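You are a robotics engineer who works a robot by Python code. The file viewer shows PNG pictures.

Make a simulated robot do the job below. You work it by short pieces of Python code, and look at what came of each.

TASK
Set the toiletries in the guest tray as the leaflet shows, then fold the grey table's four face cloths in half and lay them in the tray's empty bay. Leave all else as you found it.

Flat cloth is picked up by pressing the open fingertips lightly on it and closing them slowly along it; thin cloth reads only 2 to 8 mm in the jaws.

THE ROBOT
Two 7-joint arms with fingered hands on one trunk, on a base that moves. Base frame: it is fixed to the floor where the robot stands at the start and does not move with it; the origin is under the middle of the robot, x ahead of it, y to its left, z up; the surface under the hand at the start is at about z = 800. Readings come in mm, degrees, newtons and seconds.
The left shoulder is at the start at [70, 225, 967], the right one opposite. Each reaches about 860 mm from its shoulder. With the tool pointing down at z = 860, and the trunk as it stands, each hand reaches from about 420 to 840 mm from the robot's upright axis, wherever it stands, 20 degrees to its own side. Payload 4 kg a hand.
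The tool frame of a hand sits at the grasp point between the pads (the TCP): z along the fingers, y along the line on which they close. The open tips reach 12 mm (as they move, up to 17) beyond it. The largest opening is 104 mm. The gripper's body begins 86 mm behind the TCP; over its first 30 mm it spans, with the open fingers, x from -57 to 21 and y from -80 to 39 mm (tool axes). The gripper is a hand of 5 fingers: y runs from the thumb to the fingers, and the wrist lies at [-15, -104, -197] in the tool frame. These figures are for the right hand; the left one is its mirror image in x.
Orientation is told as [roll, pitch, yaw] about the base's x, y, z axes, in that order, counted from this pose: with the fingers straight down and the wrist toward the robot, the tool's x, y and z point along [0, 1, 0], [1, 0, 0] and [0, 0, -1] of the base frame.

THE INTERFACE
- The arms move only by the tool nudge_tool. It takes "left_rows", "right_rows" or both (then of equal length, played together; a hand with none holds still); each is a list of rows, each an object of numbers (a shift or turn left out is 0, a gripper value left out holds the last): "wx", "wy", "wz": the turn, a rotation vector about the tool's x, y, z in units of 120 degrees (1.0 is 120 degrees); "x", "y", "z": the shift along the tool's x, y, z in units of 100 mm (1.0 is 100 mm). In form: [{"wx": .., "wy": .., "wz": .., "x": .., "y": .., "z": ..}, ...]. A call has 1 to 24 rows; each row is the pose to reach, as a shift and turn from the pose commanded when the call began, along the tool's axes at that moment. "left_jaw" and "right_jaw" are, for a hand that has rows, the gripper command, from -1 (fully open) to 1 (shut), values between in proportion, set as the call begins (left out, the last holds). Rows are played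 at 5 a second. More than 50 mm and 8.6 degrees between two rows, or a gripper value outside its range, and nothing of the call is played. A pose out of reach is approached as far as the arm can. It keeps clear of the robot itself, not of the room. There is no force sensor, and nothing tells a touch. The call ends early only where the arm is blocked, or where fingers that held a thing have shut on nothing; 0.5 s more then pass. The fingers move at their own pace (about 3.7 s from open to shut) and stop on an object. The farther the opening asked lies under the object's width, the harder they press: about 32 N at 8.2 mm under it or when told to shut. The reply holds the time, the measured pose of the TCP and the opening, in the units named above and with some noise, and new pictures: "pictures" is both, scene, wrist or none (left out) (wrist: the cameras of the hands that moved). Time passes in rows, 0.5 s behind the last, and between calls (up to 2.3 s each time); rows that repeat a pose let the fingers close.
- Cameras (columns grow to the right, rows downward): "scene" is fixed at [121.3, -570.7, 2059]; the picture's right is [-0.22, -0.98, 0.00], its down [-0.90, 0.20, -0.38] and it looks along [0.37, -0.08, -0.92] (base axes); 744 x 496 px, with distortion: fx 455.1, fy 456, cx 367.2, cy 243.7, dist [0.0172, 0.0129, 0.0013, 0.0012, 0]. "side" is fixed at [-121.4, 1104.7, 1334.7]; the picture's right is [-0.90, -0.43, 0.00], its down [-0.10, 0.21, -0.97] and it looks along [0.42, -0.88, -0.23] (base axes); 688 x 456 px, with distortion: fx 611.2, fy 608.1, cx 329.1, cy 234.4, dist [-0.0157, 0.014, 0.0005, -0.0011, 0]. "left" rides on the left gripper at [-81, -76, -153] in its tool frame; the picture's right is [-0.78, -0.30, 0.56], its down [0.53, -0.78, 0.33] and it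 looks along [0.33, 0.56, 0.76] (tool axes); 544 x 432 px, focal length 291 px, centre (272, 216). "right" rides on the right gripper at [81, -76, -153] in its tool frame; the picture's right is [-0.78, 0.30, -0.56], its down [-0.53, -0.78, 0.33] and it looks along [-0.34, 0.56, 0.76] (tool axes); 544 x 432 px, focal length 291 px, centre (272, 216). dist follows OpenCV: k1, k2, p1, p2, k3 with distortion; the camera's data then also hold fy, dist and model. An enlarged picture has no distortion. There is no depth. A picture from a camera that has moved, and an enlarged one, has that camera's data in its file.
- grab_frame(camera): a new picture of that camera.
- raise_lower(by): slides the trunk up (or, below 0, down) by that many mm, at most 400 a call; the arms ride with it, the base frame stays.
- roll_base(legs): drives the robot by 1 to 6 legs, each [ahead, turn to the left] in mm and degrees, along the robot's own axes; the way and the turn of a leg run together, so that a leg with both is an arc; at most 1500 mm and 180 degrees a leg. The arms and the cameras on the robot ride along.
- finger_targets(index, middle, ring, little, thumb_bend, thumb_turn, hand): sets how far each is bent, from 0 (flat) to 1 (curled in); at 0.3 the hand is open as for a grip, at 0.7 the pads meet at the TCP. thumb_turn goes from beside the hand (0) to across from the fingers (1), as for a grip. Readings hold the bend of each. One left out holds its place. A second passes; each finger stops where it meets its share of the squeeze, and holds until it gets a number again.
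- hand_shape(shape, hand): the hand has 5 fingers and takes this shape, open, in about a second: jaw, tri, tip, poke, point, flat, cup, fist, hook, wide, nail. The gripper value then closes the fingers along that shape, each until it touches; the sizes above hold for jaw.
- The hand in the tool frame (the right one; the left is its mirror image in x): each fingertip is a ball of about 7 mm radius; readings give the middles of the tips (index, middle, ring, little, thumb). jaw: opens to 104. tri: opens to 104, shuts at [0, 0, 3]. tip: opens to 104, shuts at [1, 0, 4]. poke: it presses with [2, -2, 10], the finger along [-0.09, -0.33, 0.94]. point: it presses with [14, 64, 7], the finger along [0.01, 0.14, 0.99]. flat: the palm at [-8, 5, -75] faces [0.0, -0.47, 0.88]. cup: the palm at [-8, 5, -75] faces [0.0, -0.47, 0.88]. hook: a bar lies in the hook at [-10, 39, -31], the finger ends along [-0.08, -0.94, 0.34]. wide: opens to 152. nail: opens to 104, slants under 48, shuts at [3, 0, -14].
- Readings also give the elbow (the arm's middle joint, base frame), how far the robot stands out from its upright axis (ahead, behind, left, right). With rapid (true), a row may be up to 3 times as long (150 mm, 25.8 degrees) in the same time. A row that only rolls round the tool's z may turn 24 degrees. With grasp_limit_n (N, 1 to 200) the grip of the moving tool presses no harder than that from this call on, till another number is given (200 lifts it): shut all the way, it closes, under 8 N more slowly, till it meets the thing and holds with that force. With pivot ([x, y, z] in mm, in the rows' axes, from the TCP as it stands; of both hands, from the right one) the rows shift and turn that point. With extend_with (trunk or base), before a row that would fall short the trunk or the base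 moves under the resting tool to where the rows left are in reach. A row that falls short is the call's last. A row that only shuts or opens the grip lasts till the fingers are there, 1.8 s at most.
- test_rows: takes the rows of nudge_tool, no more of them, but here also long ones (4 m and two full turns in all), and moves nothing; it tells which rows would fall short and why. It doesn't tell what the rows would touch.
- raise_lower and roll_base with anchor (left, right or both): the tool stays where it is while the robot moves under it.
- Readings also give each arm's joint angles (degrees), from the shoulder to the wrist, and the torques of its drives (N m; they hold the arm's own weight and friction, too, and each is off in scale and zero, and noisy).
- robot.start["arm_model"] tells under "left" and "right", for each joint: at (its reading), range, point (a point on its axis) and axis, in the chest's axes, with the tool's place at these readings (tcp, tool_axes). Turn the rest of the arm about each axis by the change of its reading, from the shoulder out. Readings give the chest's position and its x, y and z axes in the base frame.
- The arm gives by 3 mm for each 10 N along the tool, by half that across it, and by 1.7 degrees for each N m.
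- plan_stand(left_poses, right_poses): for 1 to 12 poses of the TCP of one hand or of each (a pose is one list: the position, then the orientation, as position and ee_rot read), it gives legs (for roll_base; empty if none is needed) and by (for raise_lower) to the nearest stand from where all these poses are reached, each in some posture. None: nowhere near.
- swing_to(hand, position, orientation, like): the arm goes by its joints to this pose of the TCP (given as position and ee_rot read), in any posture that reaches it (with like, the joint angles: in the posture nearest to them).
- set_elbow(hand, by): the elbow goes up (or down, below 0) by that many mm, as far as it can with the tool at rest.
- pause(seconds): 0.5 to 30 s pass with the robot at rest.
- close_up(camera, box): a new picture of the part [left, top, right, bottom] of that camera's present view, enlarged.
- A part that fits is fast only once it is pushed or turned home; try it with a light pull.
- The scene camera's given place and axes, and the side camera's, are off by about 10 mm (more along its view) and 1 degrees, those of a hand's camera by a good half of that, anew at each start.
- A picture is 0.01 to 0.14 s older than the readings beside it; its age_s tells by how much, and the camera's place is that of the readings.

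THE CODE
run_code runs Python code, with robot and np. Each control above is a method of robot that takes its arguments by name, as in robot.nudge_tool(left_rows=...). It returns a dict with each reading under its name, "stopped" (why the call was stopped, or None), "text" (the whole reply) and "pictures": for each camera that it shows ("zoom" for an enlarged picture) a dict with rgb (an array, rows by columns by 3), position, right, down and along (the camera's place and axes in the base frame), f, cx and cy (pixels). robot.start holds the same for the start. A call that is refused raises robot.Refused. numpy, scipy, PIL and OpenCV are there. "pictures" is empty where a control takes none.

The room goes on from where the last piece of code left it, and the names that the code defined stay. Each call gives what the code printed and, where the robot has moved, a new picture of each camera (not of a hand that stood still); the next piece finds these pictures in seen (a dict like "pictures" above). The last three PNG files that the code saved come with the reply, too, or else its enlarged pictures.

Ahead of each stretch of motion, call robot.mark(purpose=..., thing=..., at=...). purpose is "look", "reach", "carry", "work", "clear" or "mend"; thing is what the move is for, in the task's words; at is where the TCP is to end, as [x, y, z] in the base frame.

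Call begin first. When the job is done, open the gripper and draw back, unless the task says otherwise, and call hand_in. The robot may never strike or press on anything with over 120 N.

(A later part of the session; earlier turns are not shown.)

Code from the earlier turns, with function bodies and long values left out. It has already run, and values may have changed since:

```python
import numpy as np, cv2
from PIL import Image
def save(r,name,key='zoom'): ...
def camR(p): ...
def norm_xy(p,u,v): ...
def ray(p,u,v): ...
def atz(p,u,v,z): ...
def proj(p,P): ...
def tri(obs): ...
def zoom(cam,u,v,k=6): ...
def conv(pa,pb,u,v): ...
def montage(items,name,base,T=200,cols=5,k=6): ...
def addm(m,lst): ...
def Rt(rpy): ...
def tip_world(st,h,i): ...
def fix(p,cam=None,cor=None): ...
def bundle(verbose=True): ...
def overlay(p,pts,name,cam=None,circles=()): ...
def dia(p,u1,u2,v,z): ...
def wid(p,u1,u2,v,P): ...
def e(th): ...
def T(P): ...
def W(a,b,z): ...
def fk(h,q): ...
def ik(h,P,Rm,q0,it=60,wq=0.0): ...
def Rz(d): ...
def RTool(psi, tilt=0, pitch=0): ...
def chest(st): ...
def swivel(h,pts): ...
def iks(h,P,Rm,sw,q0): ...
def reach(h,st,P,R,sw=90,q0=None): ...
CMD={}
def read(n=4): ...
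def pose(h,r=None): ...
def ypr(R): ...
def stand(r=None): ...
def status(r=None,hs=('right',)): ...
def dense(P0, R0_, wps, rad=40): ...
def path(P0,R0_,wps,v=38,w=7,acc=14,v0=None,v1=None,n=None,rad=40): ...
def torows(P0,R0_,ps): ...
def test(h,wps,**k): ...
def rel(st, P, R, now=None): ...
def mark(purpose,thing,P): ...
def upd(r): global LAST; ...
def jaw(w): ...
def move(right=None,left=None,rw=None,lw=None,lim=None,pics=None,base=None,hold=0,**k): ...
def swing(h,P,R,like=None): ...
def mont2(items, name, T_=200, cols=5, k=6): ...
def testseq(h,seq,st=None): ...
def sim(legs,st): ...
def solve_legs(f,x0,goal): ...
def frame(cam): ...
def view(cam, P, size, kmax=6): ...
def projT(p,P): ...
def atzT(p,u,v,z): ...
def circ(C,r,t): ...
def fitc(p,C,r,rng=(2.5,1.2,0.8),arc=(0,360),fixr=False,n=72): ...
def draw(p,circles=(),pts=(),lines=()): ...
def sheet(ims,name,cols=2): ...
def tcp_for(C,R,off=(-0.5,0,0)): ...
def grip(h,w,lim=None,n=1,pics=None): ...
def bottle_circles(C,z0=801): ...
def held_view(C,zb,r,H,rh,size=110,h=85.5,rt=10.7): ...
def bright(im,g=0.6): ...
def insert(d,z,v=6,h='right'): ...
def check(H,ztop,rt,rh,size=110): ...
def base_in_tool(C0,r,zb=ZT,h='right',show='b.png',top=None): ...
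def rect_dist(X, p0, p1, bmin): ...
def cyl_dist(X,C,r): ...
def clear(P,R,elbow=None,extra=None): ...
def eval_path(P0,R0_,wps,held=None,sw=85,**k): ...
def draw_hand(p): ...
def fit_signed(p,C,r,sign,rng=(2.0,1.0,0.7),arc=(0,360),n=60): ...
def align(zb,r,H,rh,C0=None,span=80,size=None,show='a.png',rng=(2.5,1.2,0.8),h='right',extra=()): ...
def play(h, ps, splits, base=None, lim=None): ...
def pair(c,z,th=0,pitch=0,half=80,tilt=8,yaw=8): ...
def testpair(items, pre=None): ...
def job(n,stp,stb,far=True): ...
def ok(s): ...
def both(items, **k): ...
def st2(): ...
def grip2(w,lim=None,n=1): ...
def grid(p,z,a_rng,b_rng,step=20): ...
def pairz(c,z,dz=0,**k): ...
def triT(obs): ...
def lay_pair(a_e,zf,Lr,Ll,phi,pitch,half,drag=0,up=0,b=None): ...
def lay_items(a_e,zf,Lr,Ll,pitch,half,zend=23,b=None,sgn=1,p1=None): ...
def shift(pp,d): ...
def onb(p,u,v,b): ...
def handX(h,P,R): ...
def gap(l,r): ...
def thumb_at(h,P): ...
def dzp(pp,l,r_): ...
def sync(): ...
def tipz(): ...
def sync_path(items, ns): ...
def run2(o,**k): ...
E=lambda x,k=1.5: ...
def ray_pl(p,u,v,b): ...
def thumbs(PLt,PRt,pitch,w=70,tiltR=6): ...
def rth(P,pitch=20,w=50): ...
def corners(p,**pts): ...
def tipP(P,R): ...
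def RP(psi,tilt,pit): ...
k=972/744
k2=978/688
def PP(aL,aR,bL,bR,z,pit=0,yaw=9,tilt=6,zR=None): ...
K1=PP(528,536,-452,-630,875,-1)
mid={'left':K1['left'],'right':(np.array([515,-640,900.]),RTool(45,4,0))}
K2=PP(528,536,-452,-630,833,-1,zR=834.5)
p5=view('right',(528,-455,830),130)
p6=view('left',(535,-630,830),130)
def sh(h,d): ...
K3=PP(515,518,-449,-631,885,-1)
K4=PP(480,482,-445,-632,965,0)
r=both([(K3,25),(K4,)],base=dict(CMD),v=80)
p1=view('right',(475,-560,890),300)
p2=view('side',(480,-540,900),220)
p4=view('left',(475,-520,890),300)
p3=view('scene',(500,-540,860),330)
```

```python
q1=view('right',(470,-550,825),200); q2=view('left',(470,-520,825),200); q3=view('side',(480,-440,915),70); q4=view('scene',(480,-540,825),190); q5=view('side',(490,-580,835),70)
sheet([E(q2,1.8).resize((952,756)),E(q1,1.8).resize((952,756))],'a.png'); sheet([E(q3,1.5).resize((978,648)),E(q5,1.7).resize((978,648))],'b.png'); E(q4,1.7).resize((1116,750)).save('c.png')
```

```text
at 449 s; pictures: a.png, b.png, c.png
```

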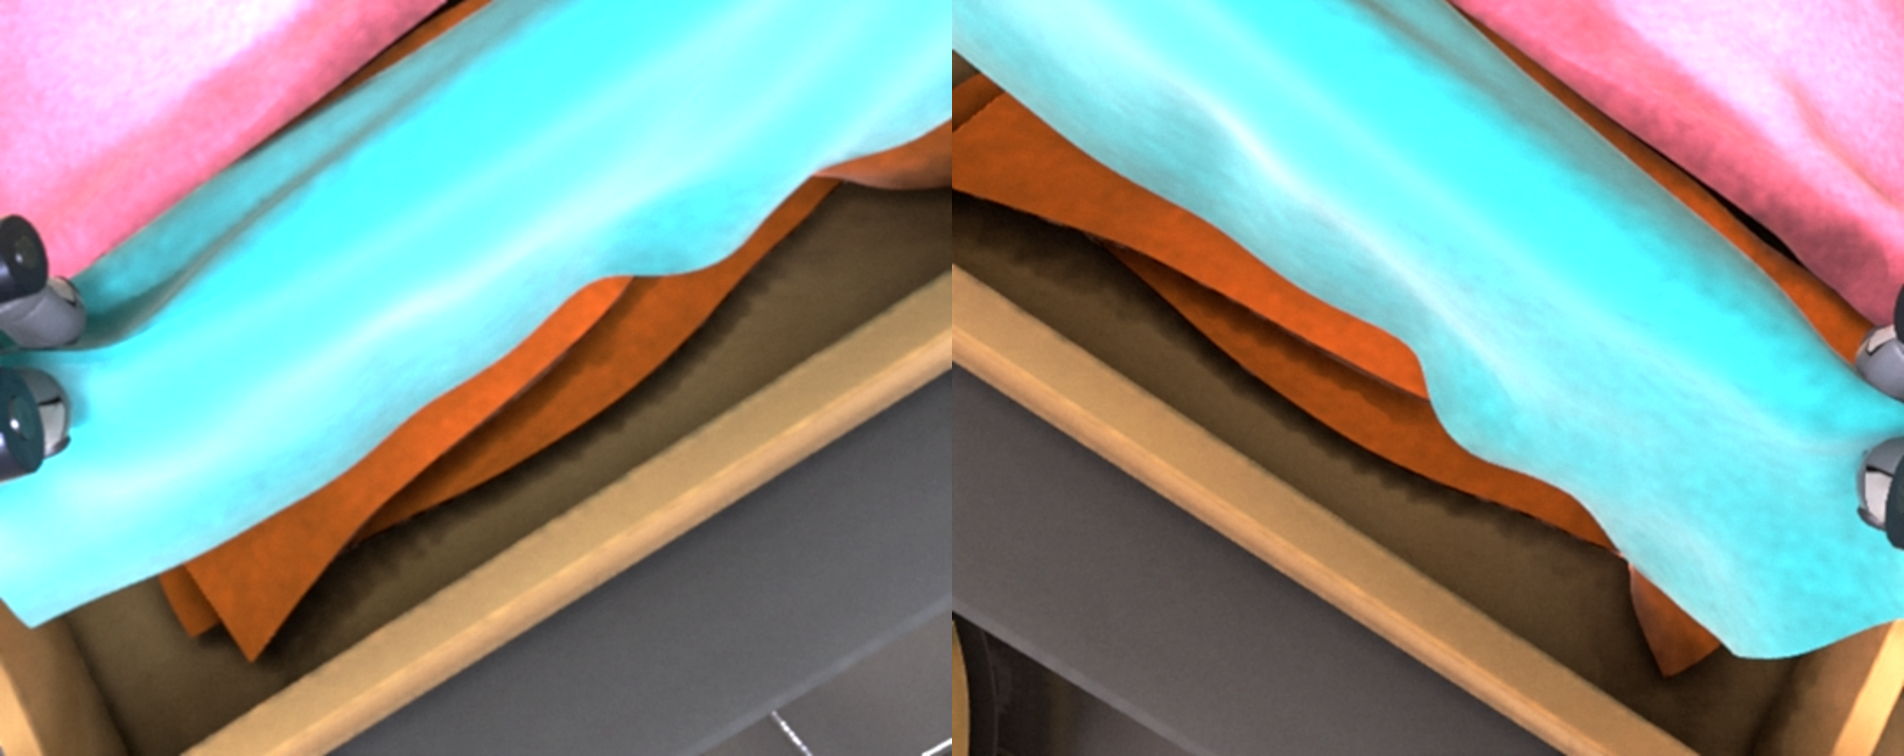

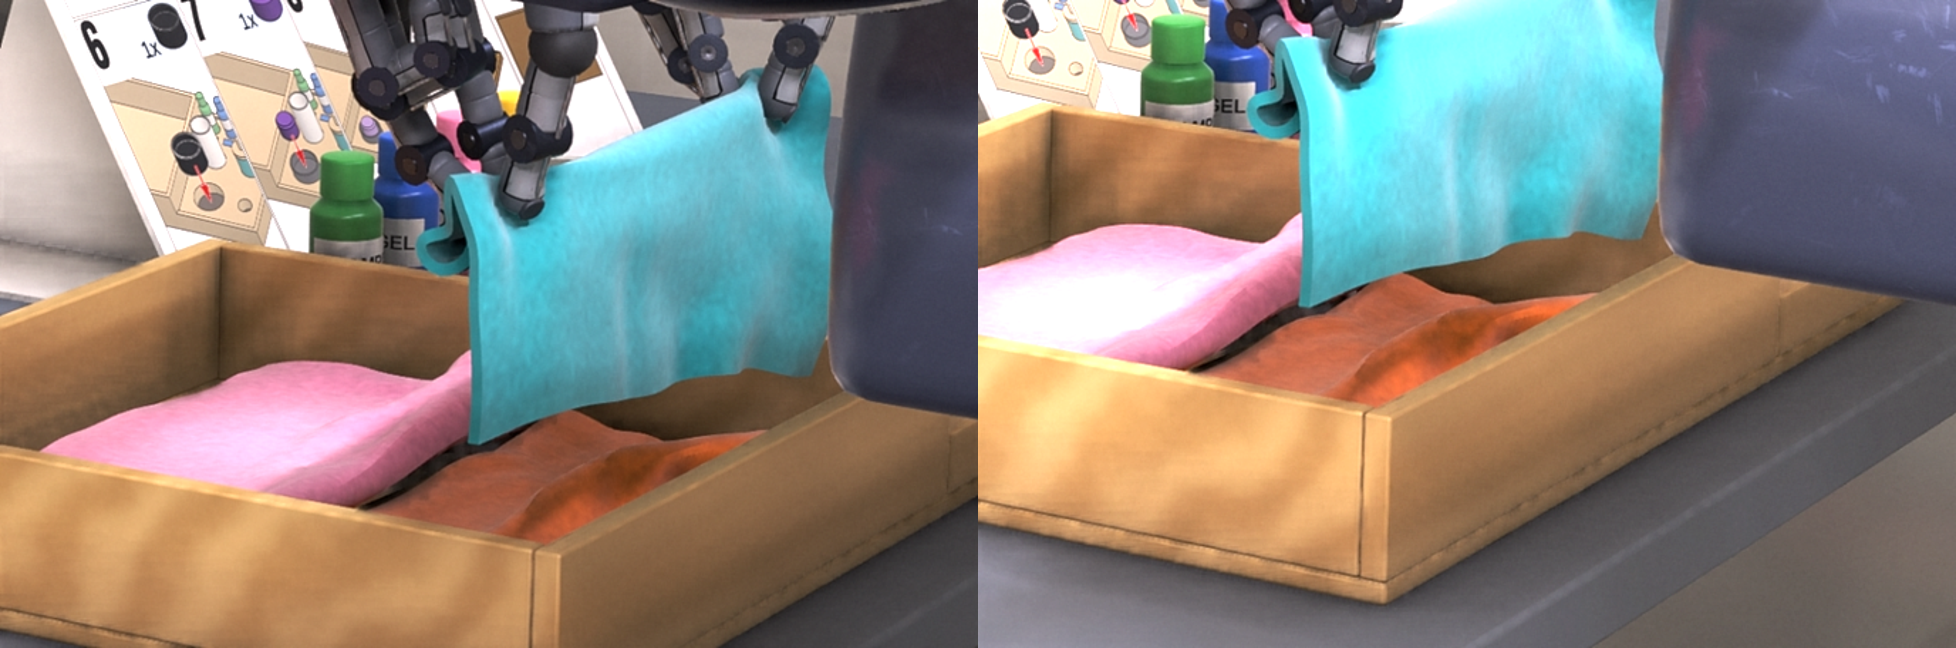

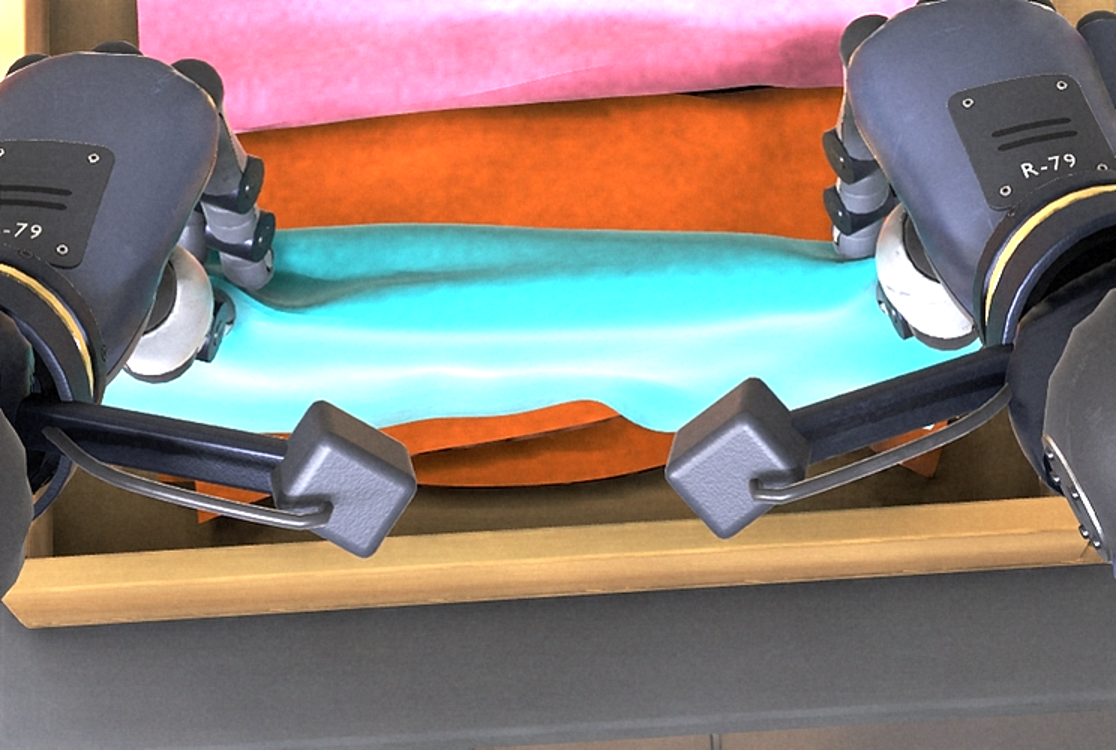

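```python
s=952/544
print('L corner',triT([(q2,33/s,628/s),(q3,478/k2,443/k2)]))
print('R corner',triT([(q1,(1738-952)/s,657/s),(q3,812/k2,376/k2)]))
print('o top L',atzT(q2,251/s,661/s,811),'o bot L',atzT(q2,196/s,637/s,811),'o top R',atzT(q1,(1668-952)/s,677/s,811))
for uv in [(420,455),(500,440),(610,417)]: print('o top edge',atzT(q4,uv[0]/1.5,uv[1]/1.5,818),end=' ')
print(); print('o bot edge',atzT(q4,520/1.5,488/1.5,811))
print('hump',[np.round(onb(q5,(u-978)/k2,v/k2,b),0).tolist() for u,v,b in [(1450,310,-560),(1385,340,-520),(1540,295,-620),(1400,272,-655)]])
```

```text
L corner (array([ 462.5, -401.5,  885.5]), [0.1, 0.1])
R corner (array([ 452.6, -652.4,  854.9]), [2.3, 2.3])
o top L [ 444.  -426.9  811. ] o bot L [ 456.6 -416.6  811. ] o top R [ 444.8 -650.6  811. ]
o top edge [ 459.1 -495.9  818. ] o top edge [ 462.2 -520.3  818. ] o top edge [ 467.1 -554.1  818. ] 
o bot edge [ 448.6 -525.5  811. ]
hump [[488.0, -560.0, 844.0], [493.0, -520.0, 841.0], [480.0, -620.0, 837.0], [555.0, -655.0, 827.0]]
at 449 s; pictures: none, as the robot has not moved
```

```python
S1=PP(467,477,-447,-632,912,0,zR=936); S2=PP(473,485,-448,-633,891,0,zR=917); S3=PP(492,509,-448,-633,882,0,zR=905); S4=PP(512,533,-448,-633,866,0,zR=880); S5=PP(528,550,-448,-633,842,0,zR=844)
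o=sync_path([(S1,),(S2,),(S3,),(S4,),(S5,)],[4,2,2,3,4])
print(round(min(gap(l,r_) for l,r_ in zip(o['left'],o['right'])),1))
mark('mend','teal face cloth',(550,-633,844))
r=run2(o); tipz()
p1=view('right',(490,-590,830),240); p2=view('side',(505,-570,845),150); p4=view('left',(490,-500,830),240); p3=view('scene',(520,-540,830),300)
sheet([E(p4,1.6).resize((816,648)),E(p1,1.6).resize((816,648))],'a.png'); sheet([E(p3,1.3).resize((972,648)),E(p2,1.2).resize((978,648))],'b.png')
```

```text
42.0
left tip centres [[531.7, -458.8, 838.3], [537.2, -441.2, 838.9], [517.7, -447.7, 839.7]]
right tip centres [[547.7, -622.2, 841.4], [554.5, -638.7, 839.1], [533.9, -633.8, 841.1]]
at 452 s; pictures: scene, right, left, side, a.png, b.png
```

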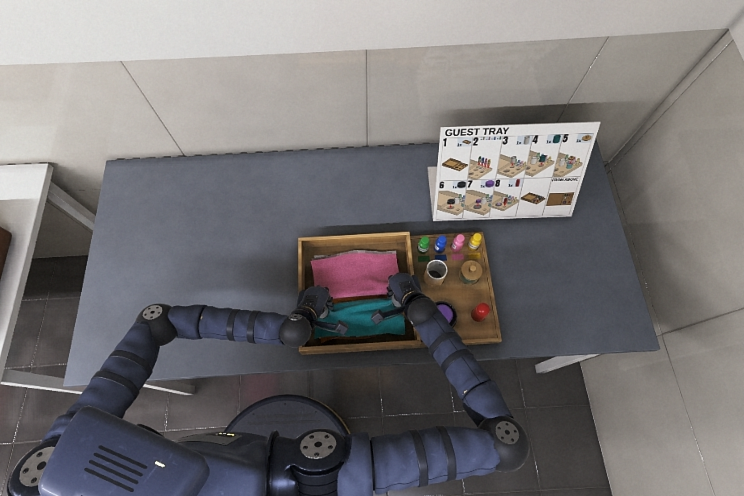

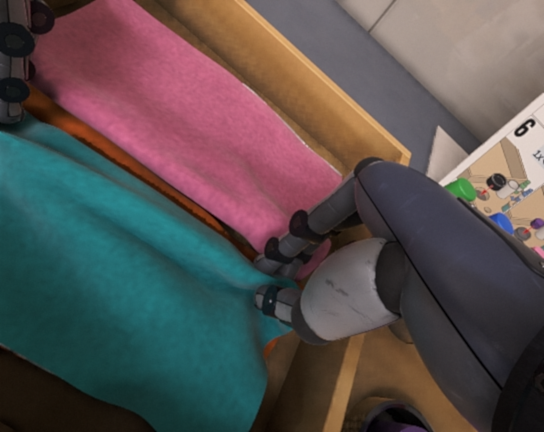

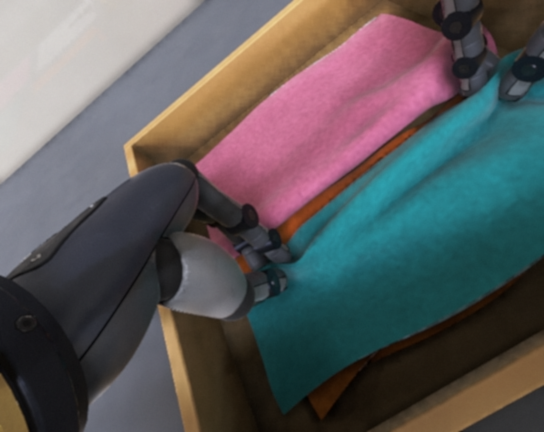

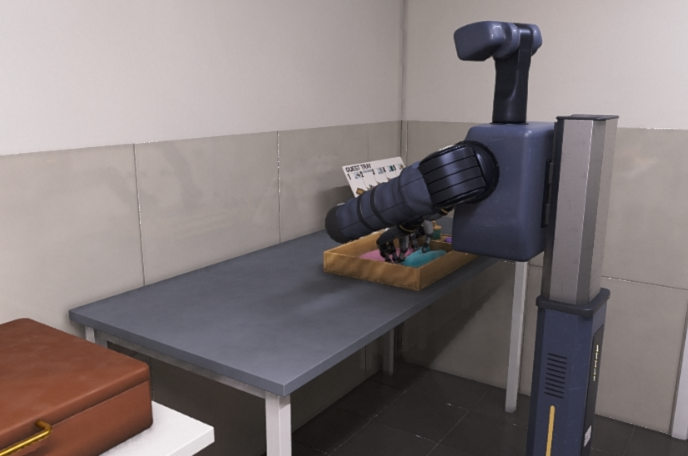

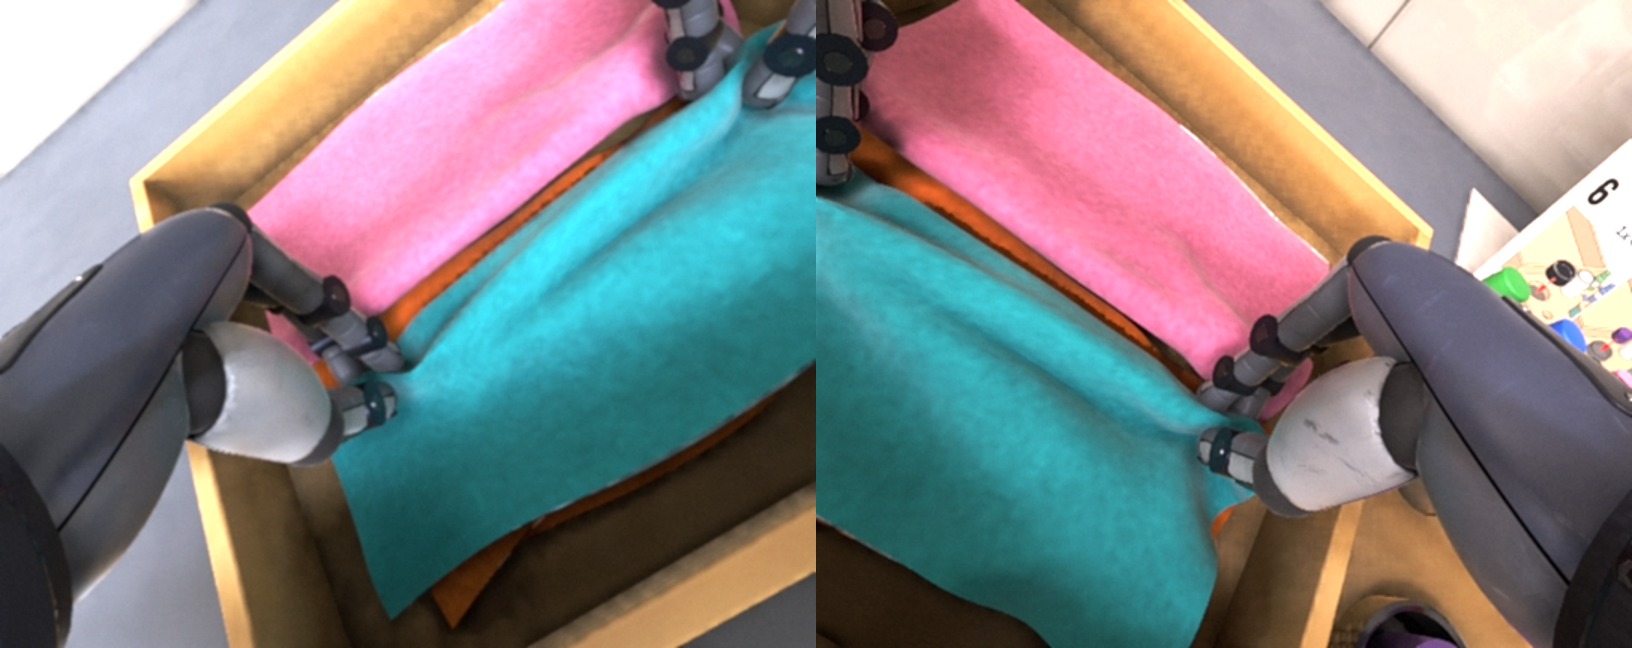

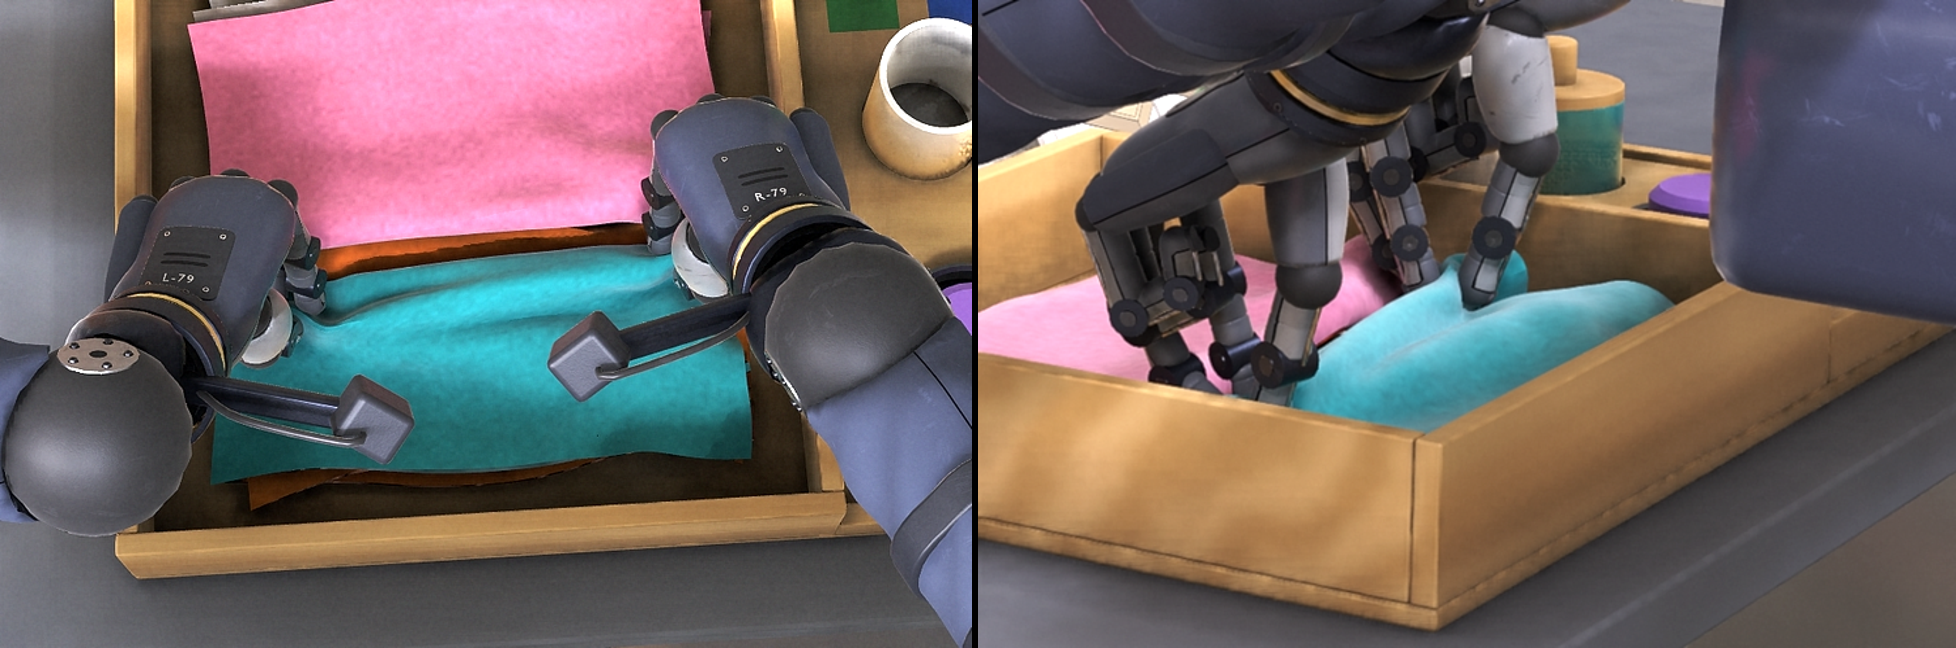

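```python
mark('clear','teal face cloth',(470,-655,925))
r=move(left=[sh('left',(0,0,4))],right=[sh('right',(-2,0,4))],lw=32,rw=28,base=dict(CMD),n=4)
print(r['left_fingertips'],r['right_fingertips'])
r=move(left=[sh('left',(0,0,40))+(15,),(np.array([500,-432,915.]),RTool(-45,-5,0),20),(np.array([470,-420,925.]),RTool(-85,-3,2))],right=[sh('right',(0,0,40))+(15,),(np.array([510,-642,915.]),RTool(48,4,0),20),(np.array([470,-655,925.]),RTool(88,3,2))],base=dict(CMD),v=90)
p1=view('right',(500,-660,830),140); p2=view('side',(515,-560,850),150); p4=view('left',(500,-412,825),140); p3=view('scene',(560,-540,830),340)
sheet([E(p4,2.0).resize((952,756)),E(p1,2.0).resize((952,756))],'a.png'); sheet([E(p3,1.3).resize((972,648)),E(p2,1.2).resize((978,648))],'b.png')
```

```text
[[-10.1, 23.6, 4.0], [8.9, 23.6, 4.1], [24.7, -6.3, -56.1], [36.6, -7.0, -63.4], [-0.5, -23.2, 2.4]] [[8.2, 21.3, 3.9], [-9.3, 20.8, 4.6], [-24.8, -6.6, -56.9], [-36.8, -8.2, -62.1], [0.0, -21.4, 2.4]]
at 458 s; pictures: scene, right, left, side, a.png, b.png
```

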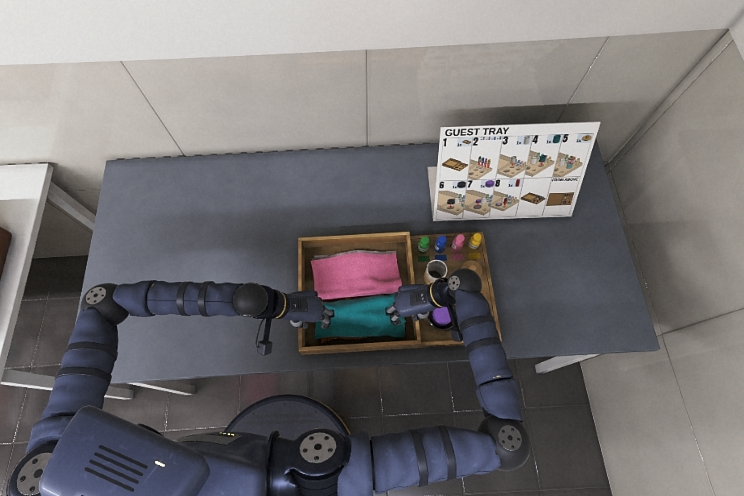

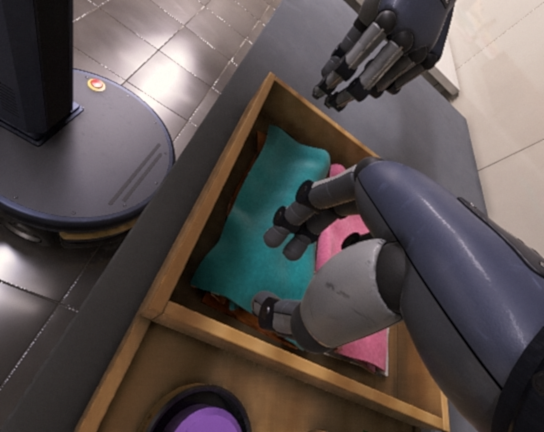

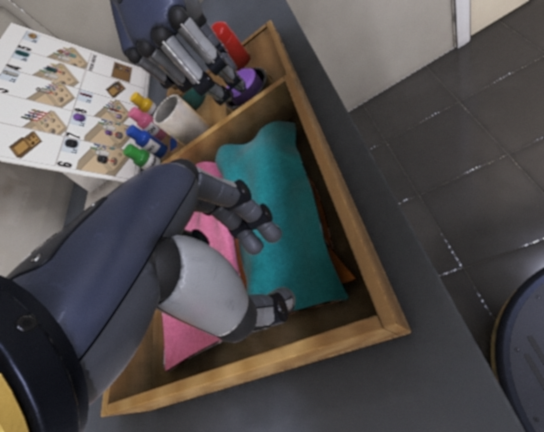

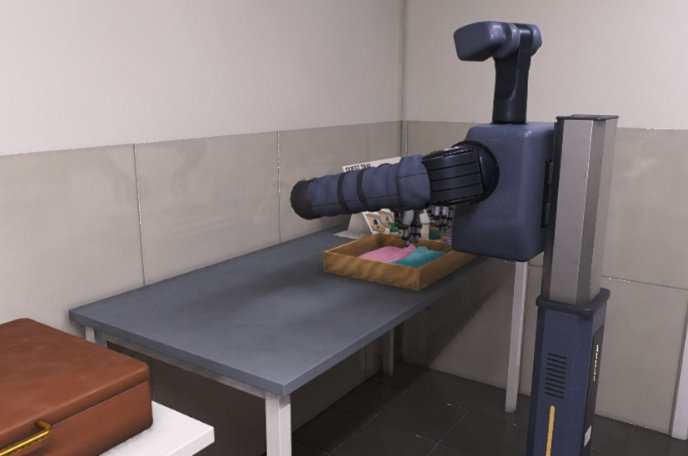

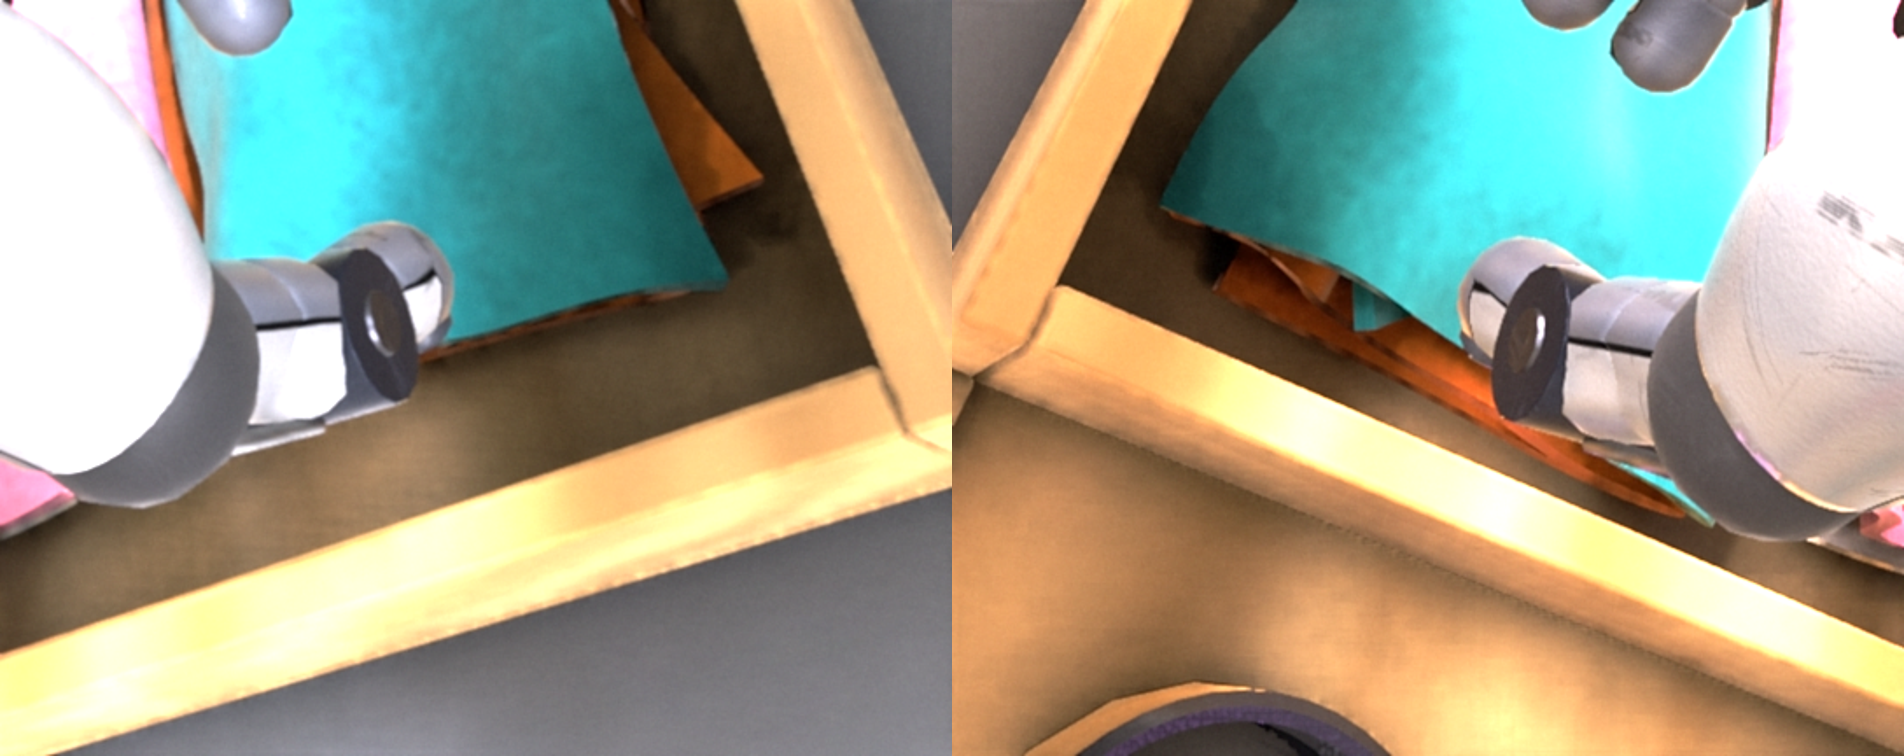

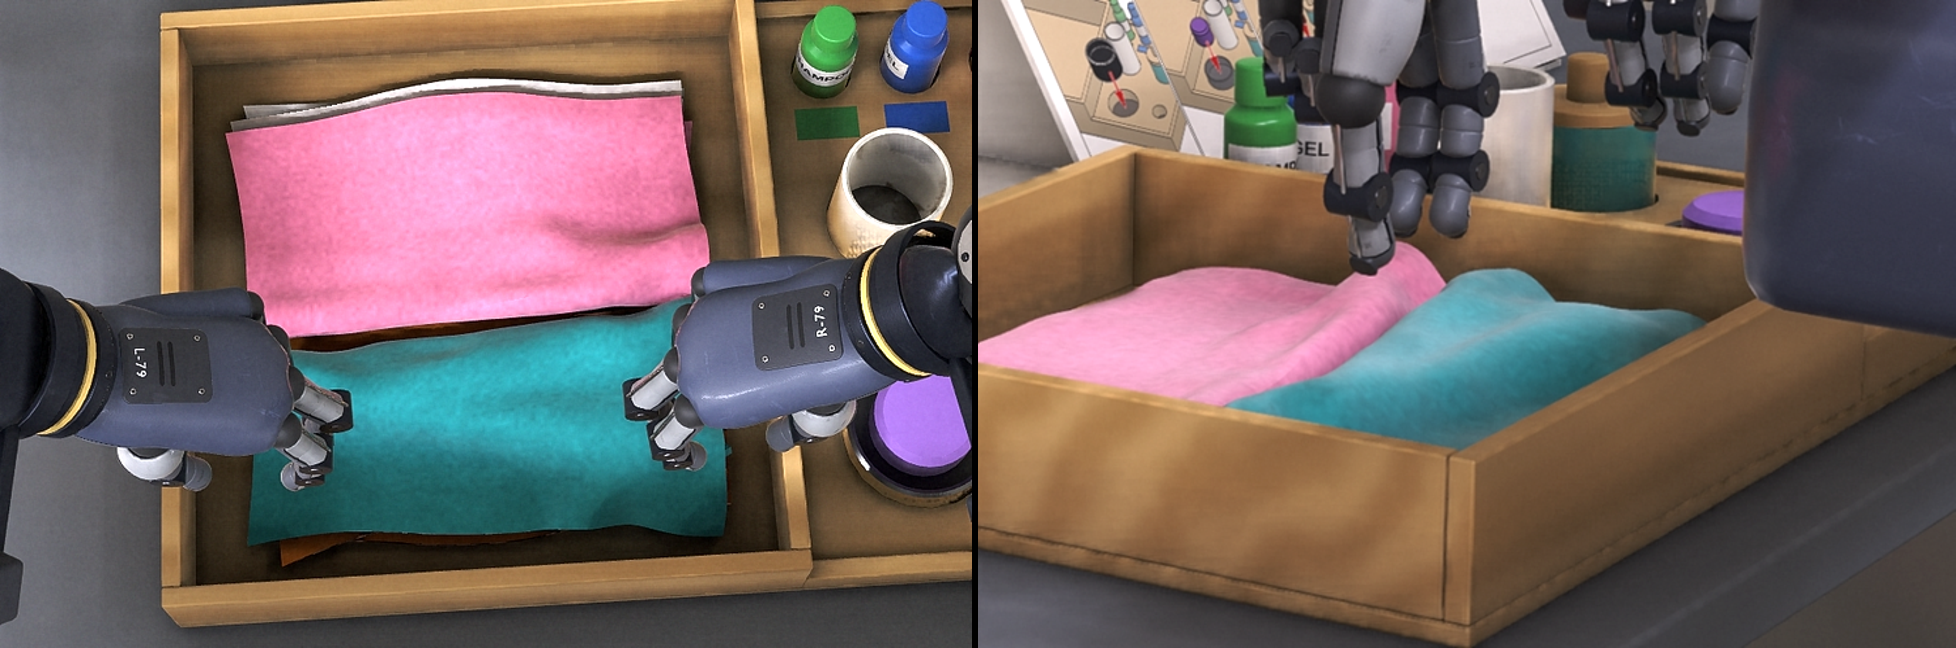

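```python
q1=view('right',(490,-660,825),60); q2=view('left',(475,-412,820),60); q3=view('scene',(490,-655,825),80); q4=view('right',(560,-660,830),60)
sheet([E(q2,2.6).resize((952,756),Image.LANCZOS),E(q1,2.6).resize((952,756),Image.LANCZOS)],'a.png'); sheet([E(q3,1.9).resize((972,648)),E(q4,1.6).resize((816,648))],'b.png')
```

```text
at 458 s; pictures: a.png, b.png
```

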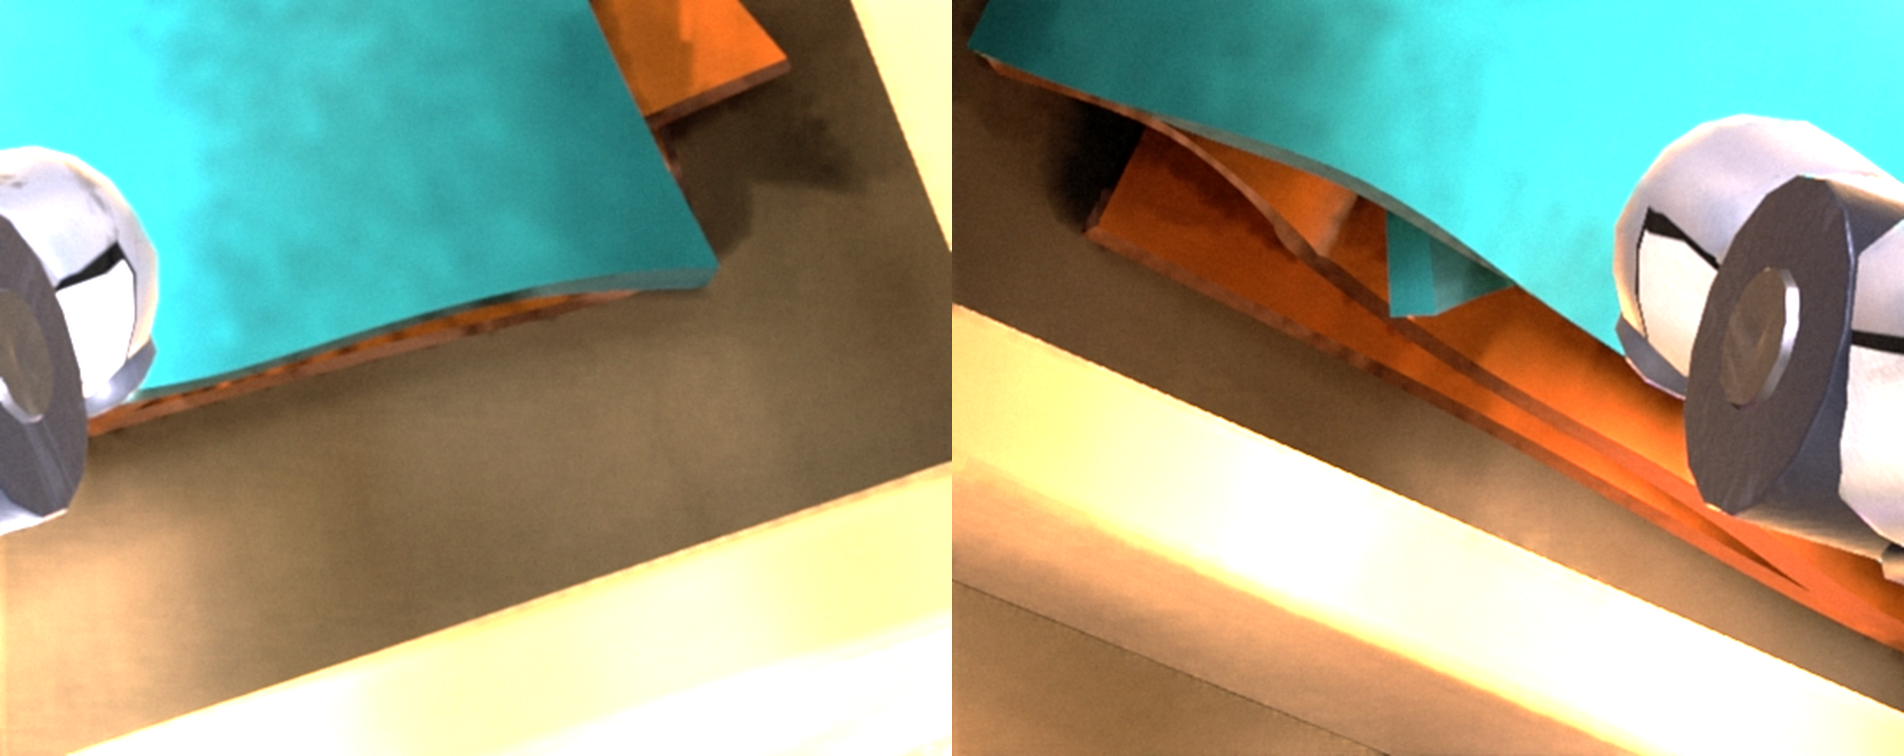

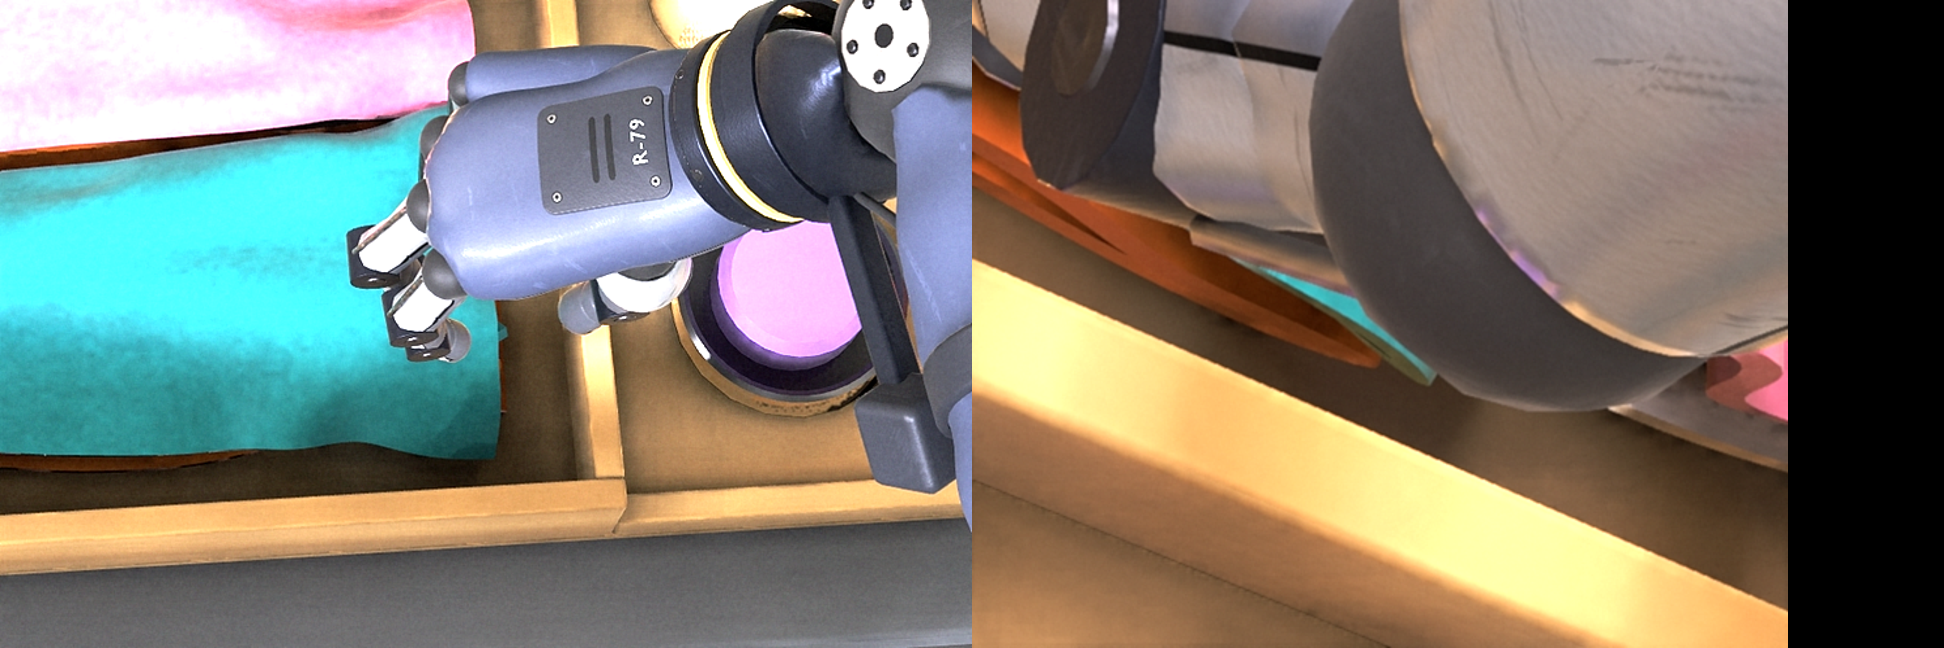

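```python
s=952/544
print('bot corner',triT([(q1,(1412-952)/s,316/s),(q3,508/k,335/k)]))
print('top corner',triT([(q1,(970-952)/s,48/s),(q3,496/k,458/k)]))
for nm,uv,z in [('fold L',(310,352),835),('fold L2',(345,349),833),('mid',(500,322),833),('fold R',(640,310),835),('fold R2',(680,298),832),('pink L',(320,335),832),('pink R',(640,303),830),('L corner',(247,546),820)]:
    print(nm,np.round(atzT(p3,uv[0]/k,uv[1]/k,z),1))
for nm,uv,b in [('loop crest',(1505,269),-655),('valley',(1560,302),-655),('hump',(1640,310),-640),('pinkloop',(1405,242),-655)]:
    print(nm,np.round(onb(p2,(uv[0]-978)/k2,uv[1]/k2,b),1))
K1=PP(523,528,-450,-632,880,-1); K2=PP(523,528,-450,-632,831,-1,zR=850); K4=PP(560,564,-448,-633,950,0); K5=PP(480,474,-448,-633,852,15)
midp={'left':(np.array([500,-435,912.]),RTool(-45,-5,0)),'right':(np.array([505,-642,912.]),RTool(48,4,0))}
print(testpair([(None,x) for x in (midp,K1,K2,K4,K5)]),[round(gap(x['left'],x['right']),1) for x in (midp,K1,K2,K4,K5)])
```

```text
bot corner (array([ 482.2, -660.6,  841. ]), [1.3, 1.3])
top corner (array([ 441.3, -653.6,  835.2]), [1.2, 1.2])
fold L [ 551.7 -447.   835. ]
fold L2 [ 552.7 -465.1  833. ]
mid [ 562.4 -546.8  833. ]
fold R [ 563.8 -620.4  835. ]
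fold R2 [ 570.  -642.1  832. ]
pink L [ 561.3 -452.2  832. ]
pink R [ 569.1 -621.   830. ]
L corner [ 455.7 -411.   820. ]
loop crest [ 546.6 -655.   846. ]
valley [ 523.3 -655.   836.5]
hump [ 483.6 -640.   842.8]
pinkloop [ 589.3 -655.   850.4]
every row is in reach [np.float64(117.1), np.float64(37.3), np.float64(39.0), np.float64(40.3), np.float64(40.4)]
at 458 s; pictures: scene, side
```

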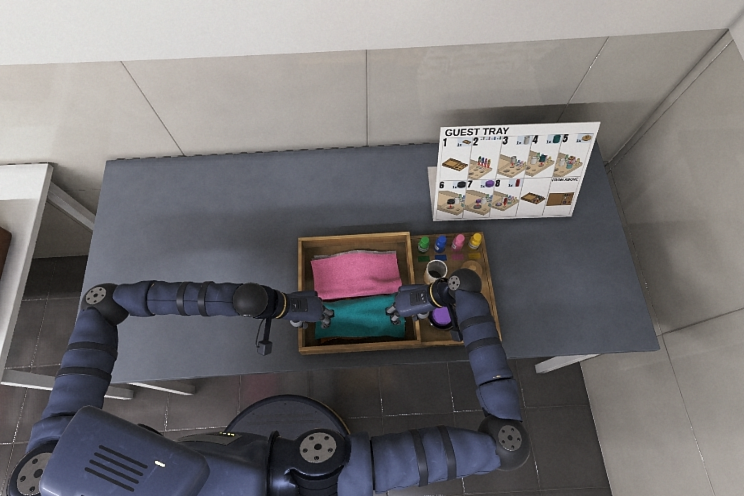

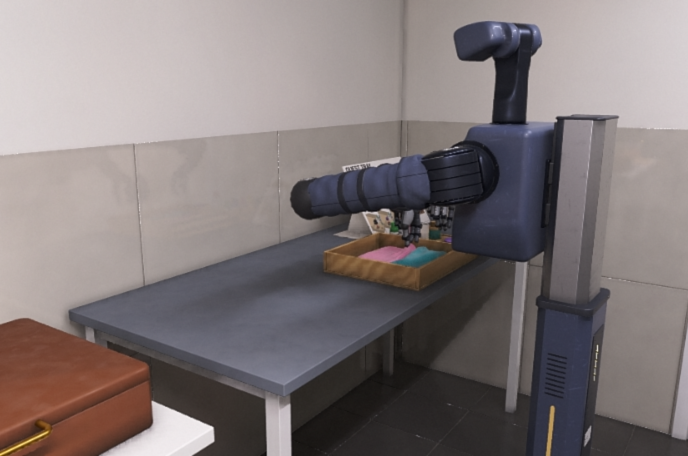

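```python
mark('mend','teal face cloth',(532,-632,832))
K1=PP(524,528,-450,-632,880,-1); K2=PP(524,528,-450,-632,831.5,-1,zR=850)
r=move(left=[midp['left']+(20,),K1['left']+(12,),K2['left']],right=[midp['right']+(20,),K1['right']+(12,),K2['right']],lw=35,rw=48,base=dict(CMD),v=90)
print(r['left_fingertips'],r['right_fingertips']); tipz()
p1=view('right',(535,-630,830),130); p4=view('left',(528,-455,830),130)
sheet([E(p4,1.5).resize((816,648)),E(p1,1.5).resize((816,648))],'a.png')
```

```text
[[-7.8, 23.5, 4.5], [8.9, 24.4, 3.9], [25.0, -7.1, -54.9], [35.9, -9.0, -60.5], [-0.1, -25.0, 3.2]] [[9.1, 31.1, 4.0], [-9.0, 30.8, 4.0], [-24.8, -6.6, -56.9], [-36.8, -8.2, -62.1], [0.0, -31.4, 3.0]]
left tip centres [[546.2, -462.3, 830.2], [549.6, -446.0, 828.4], [499.4, -447.1, 831.0]]
right tip centres [[557.1, -617.0, 847.2], [559.6, -634.8, 845.3], [496.8, -635.8, 848.2]]
at 462 s; pictures: scene, right, left, side, a.png
```

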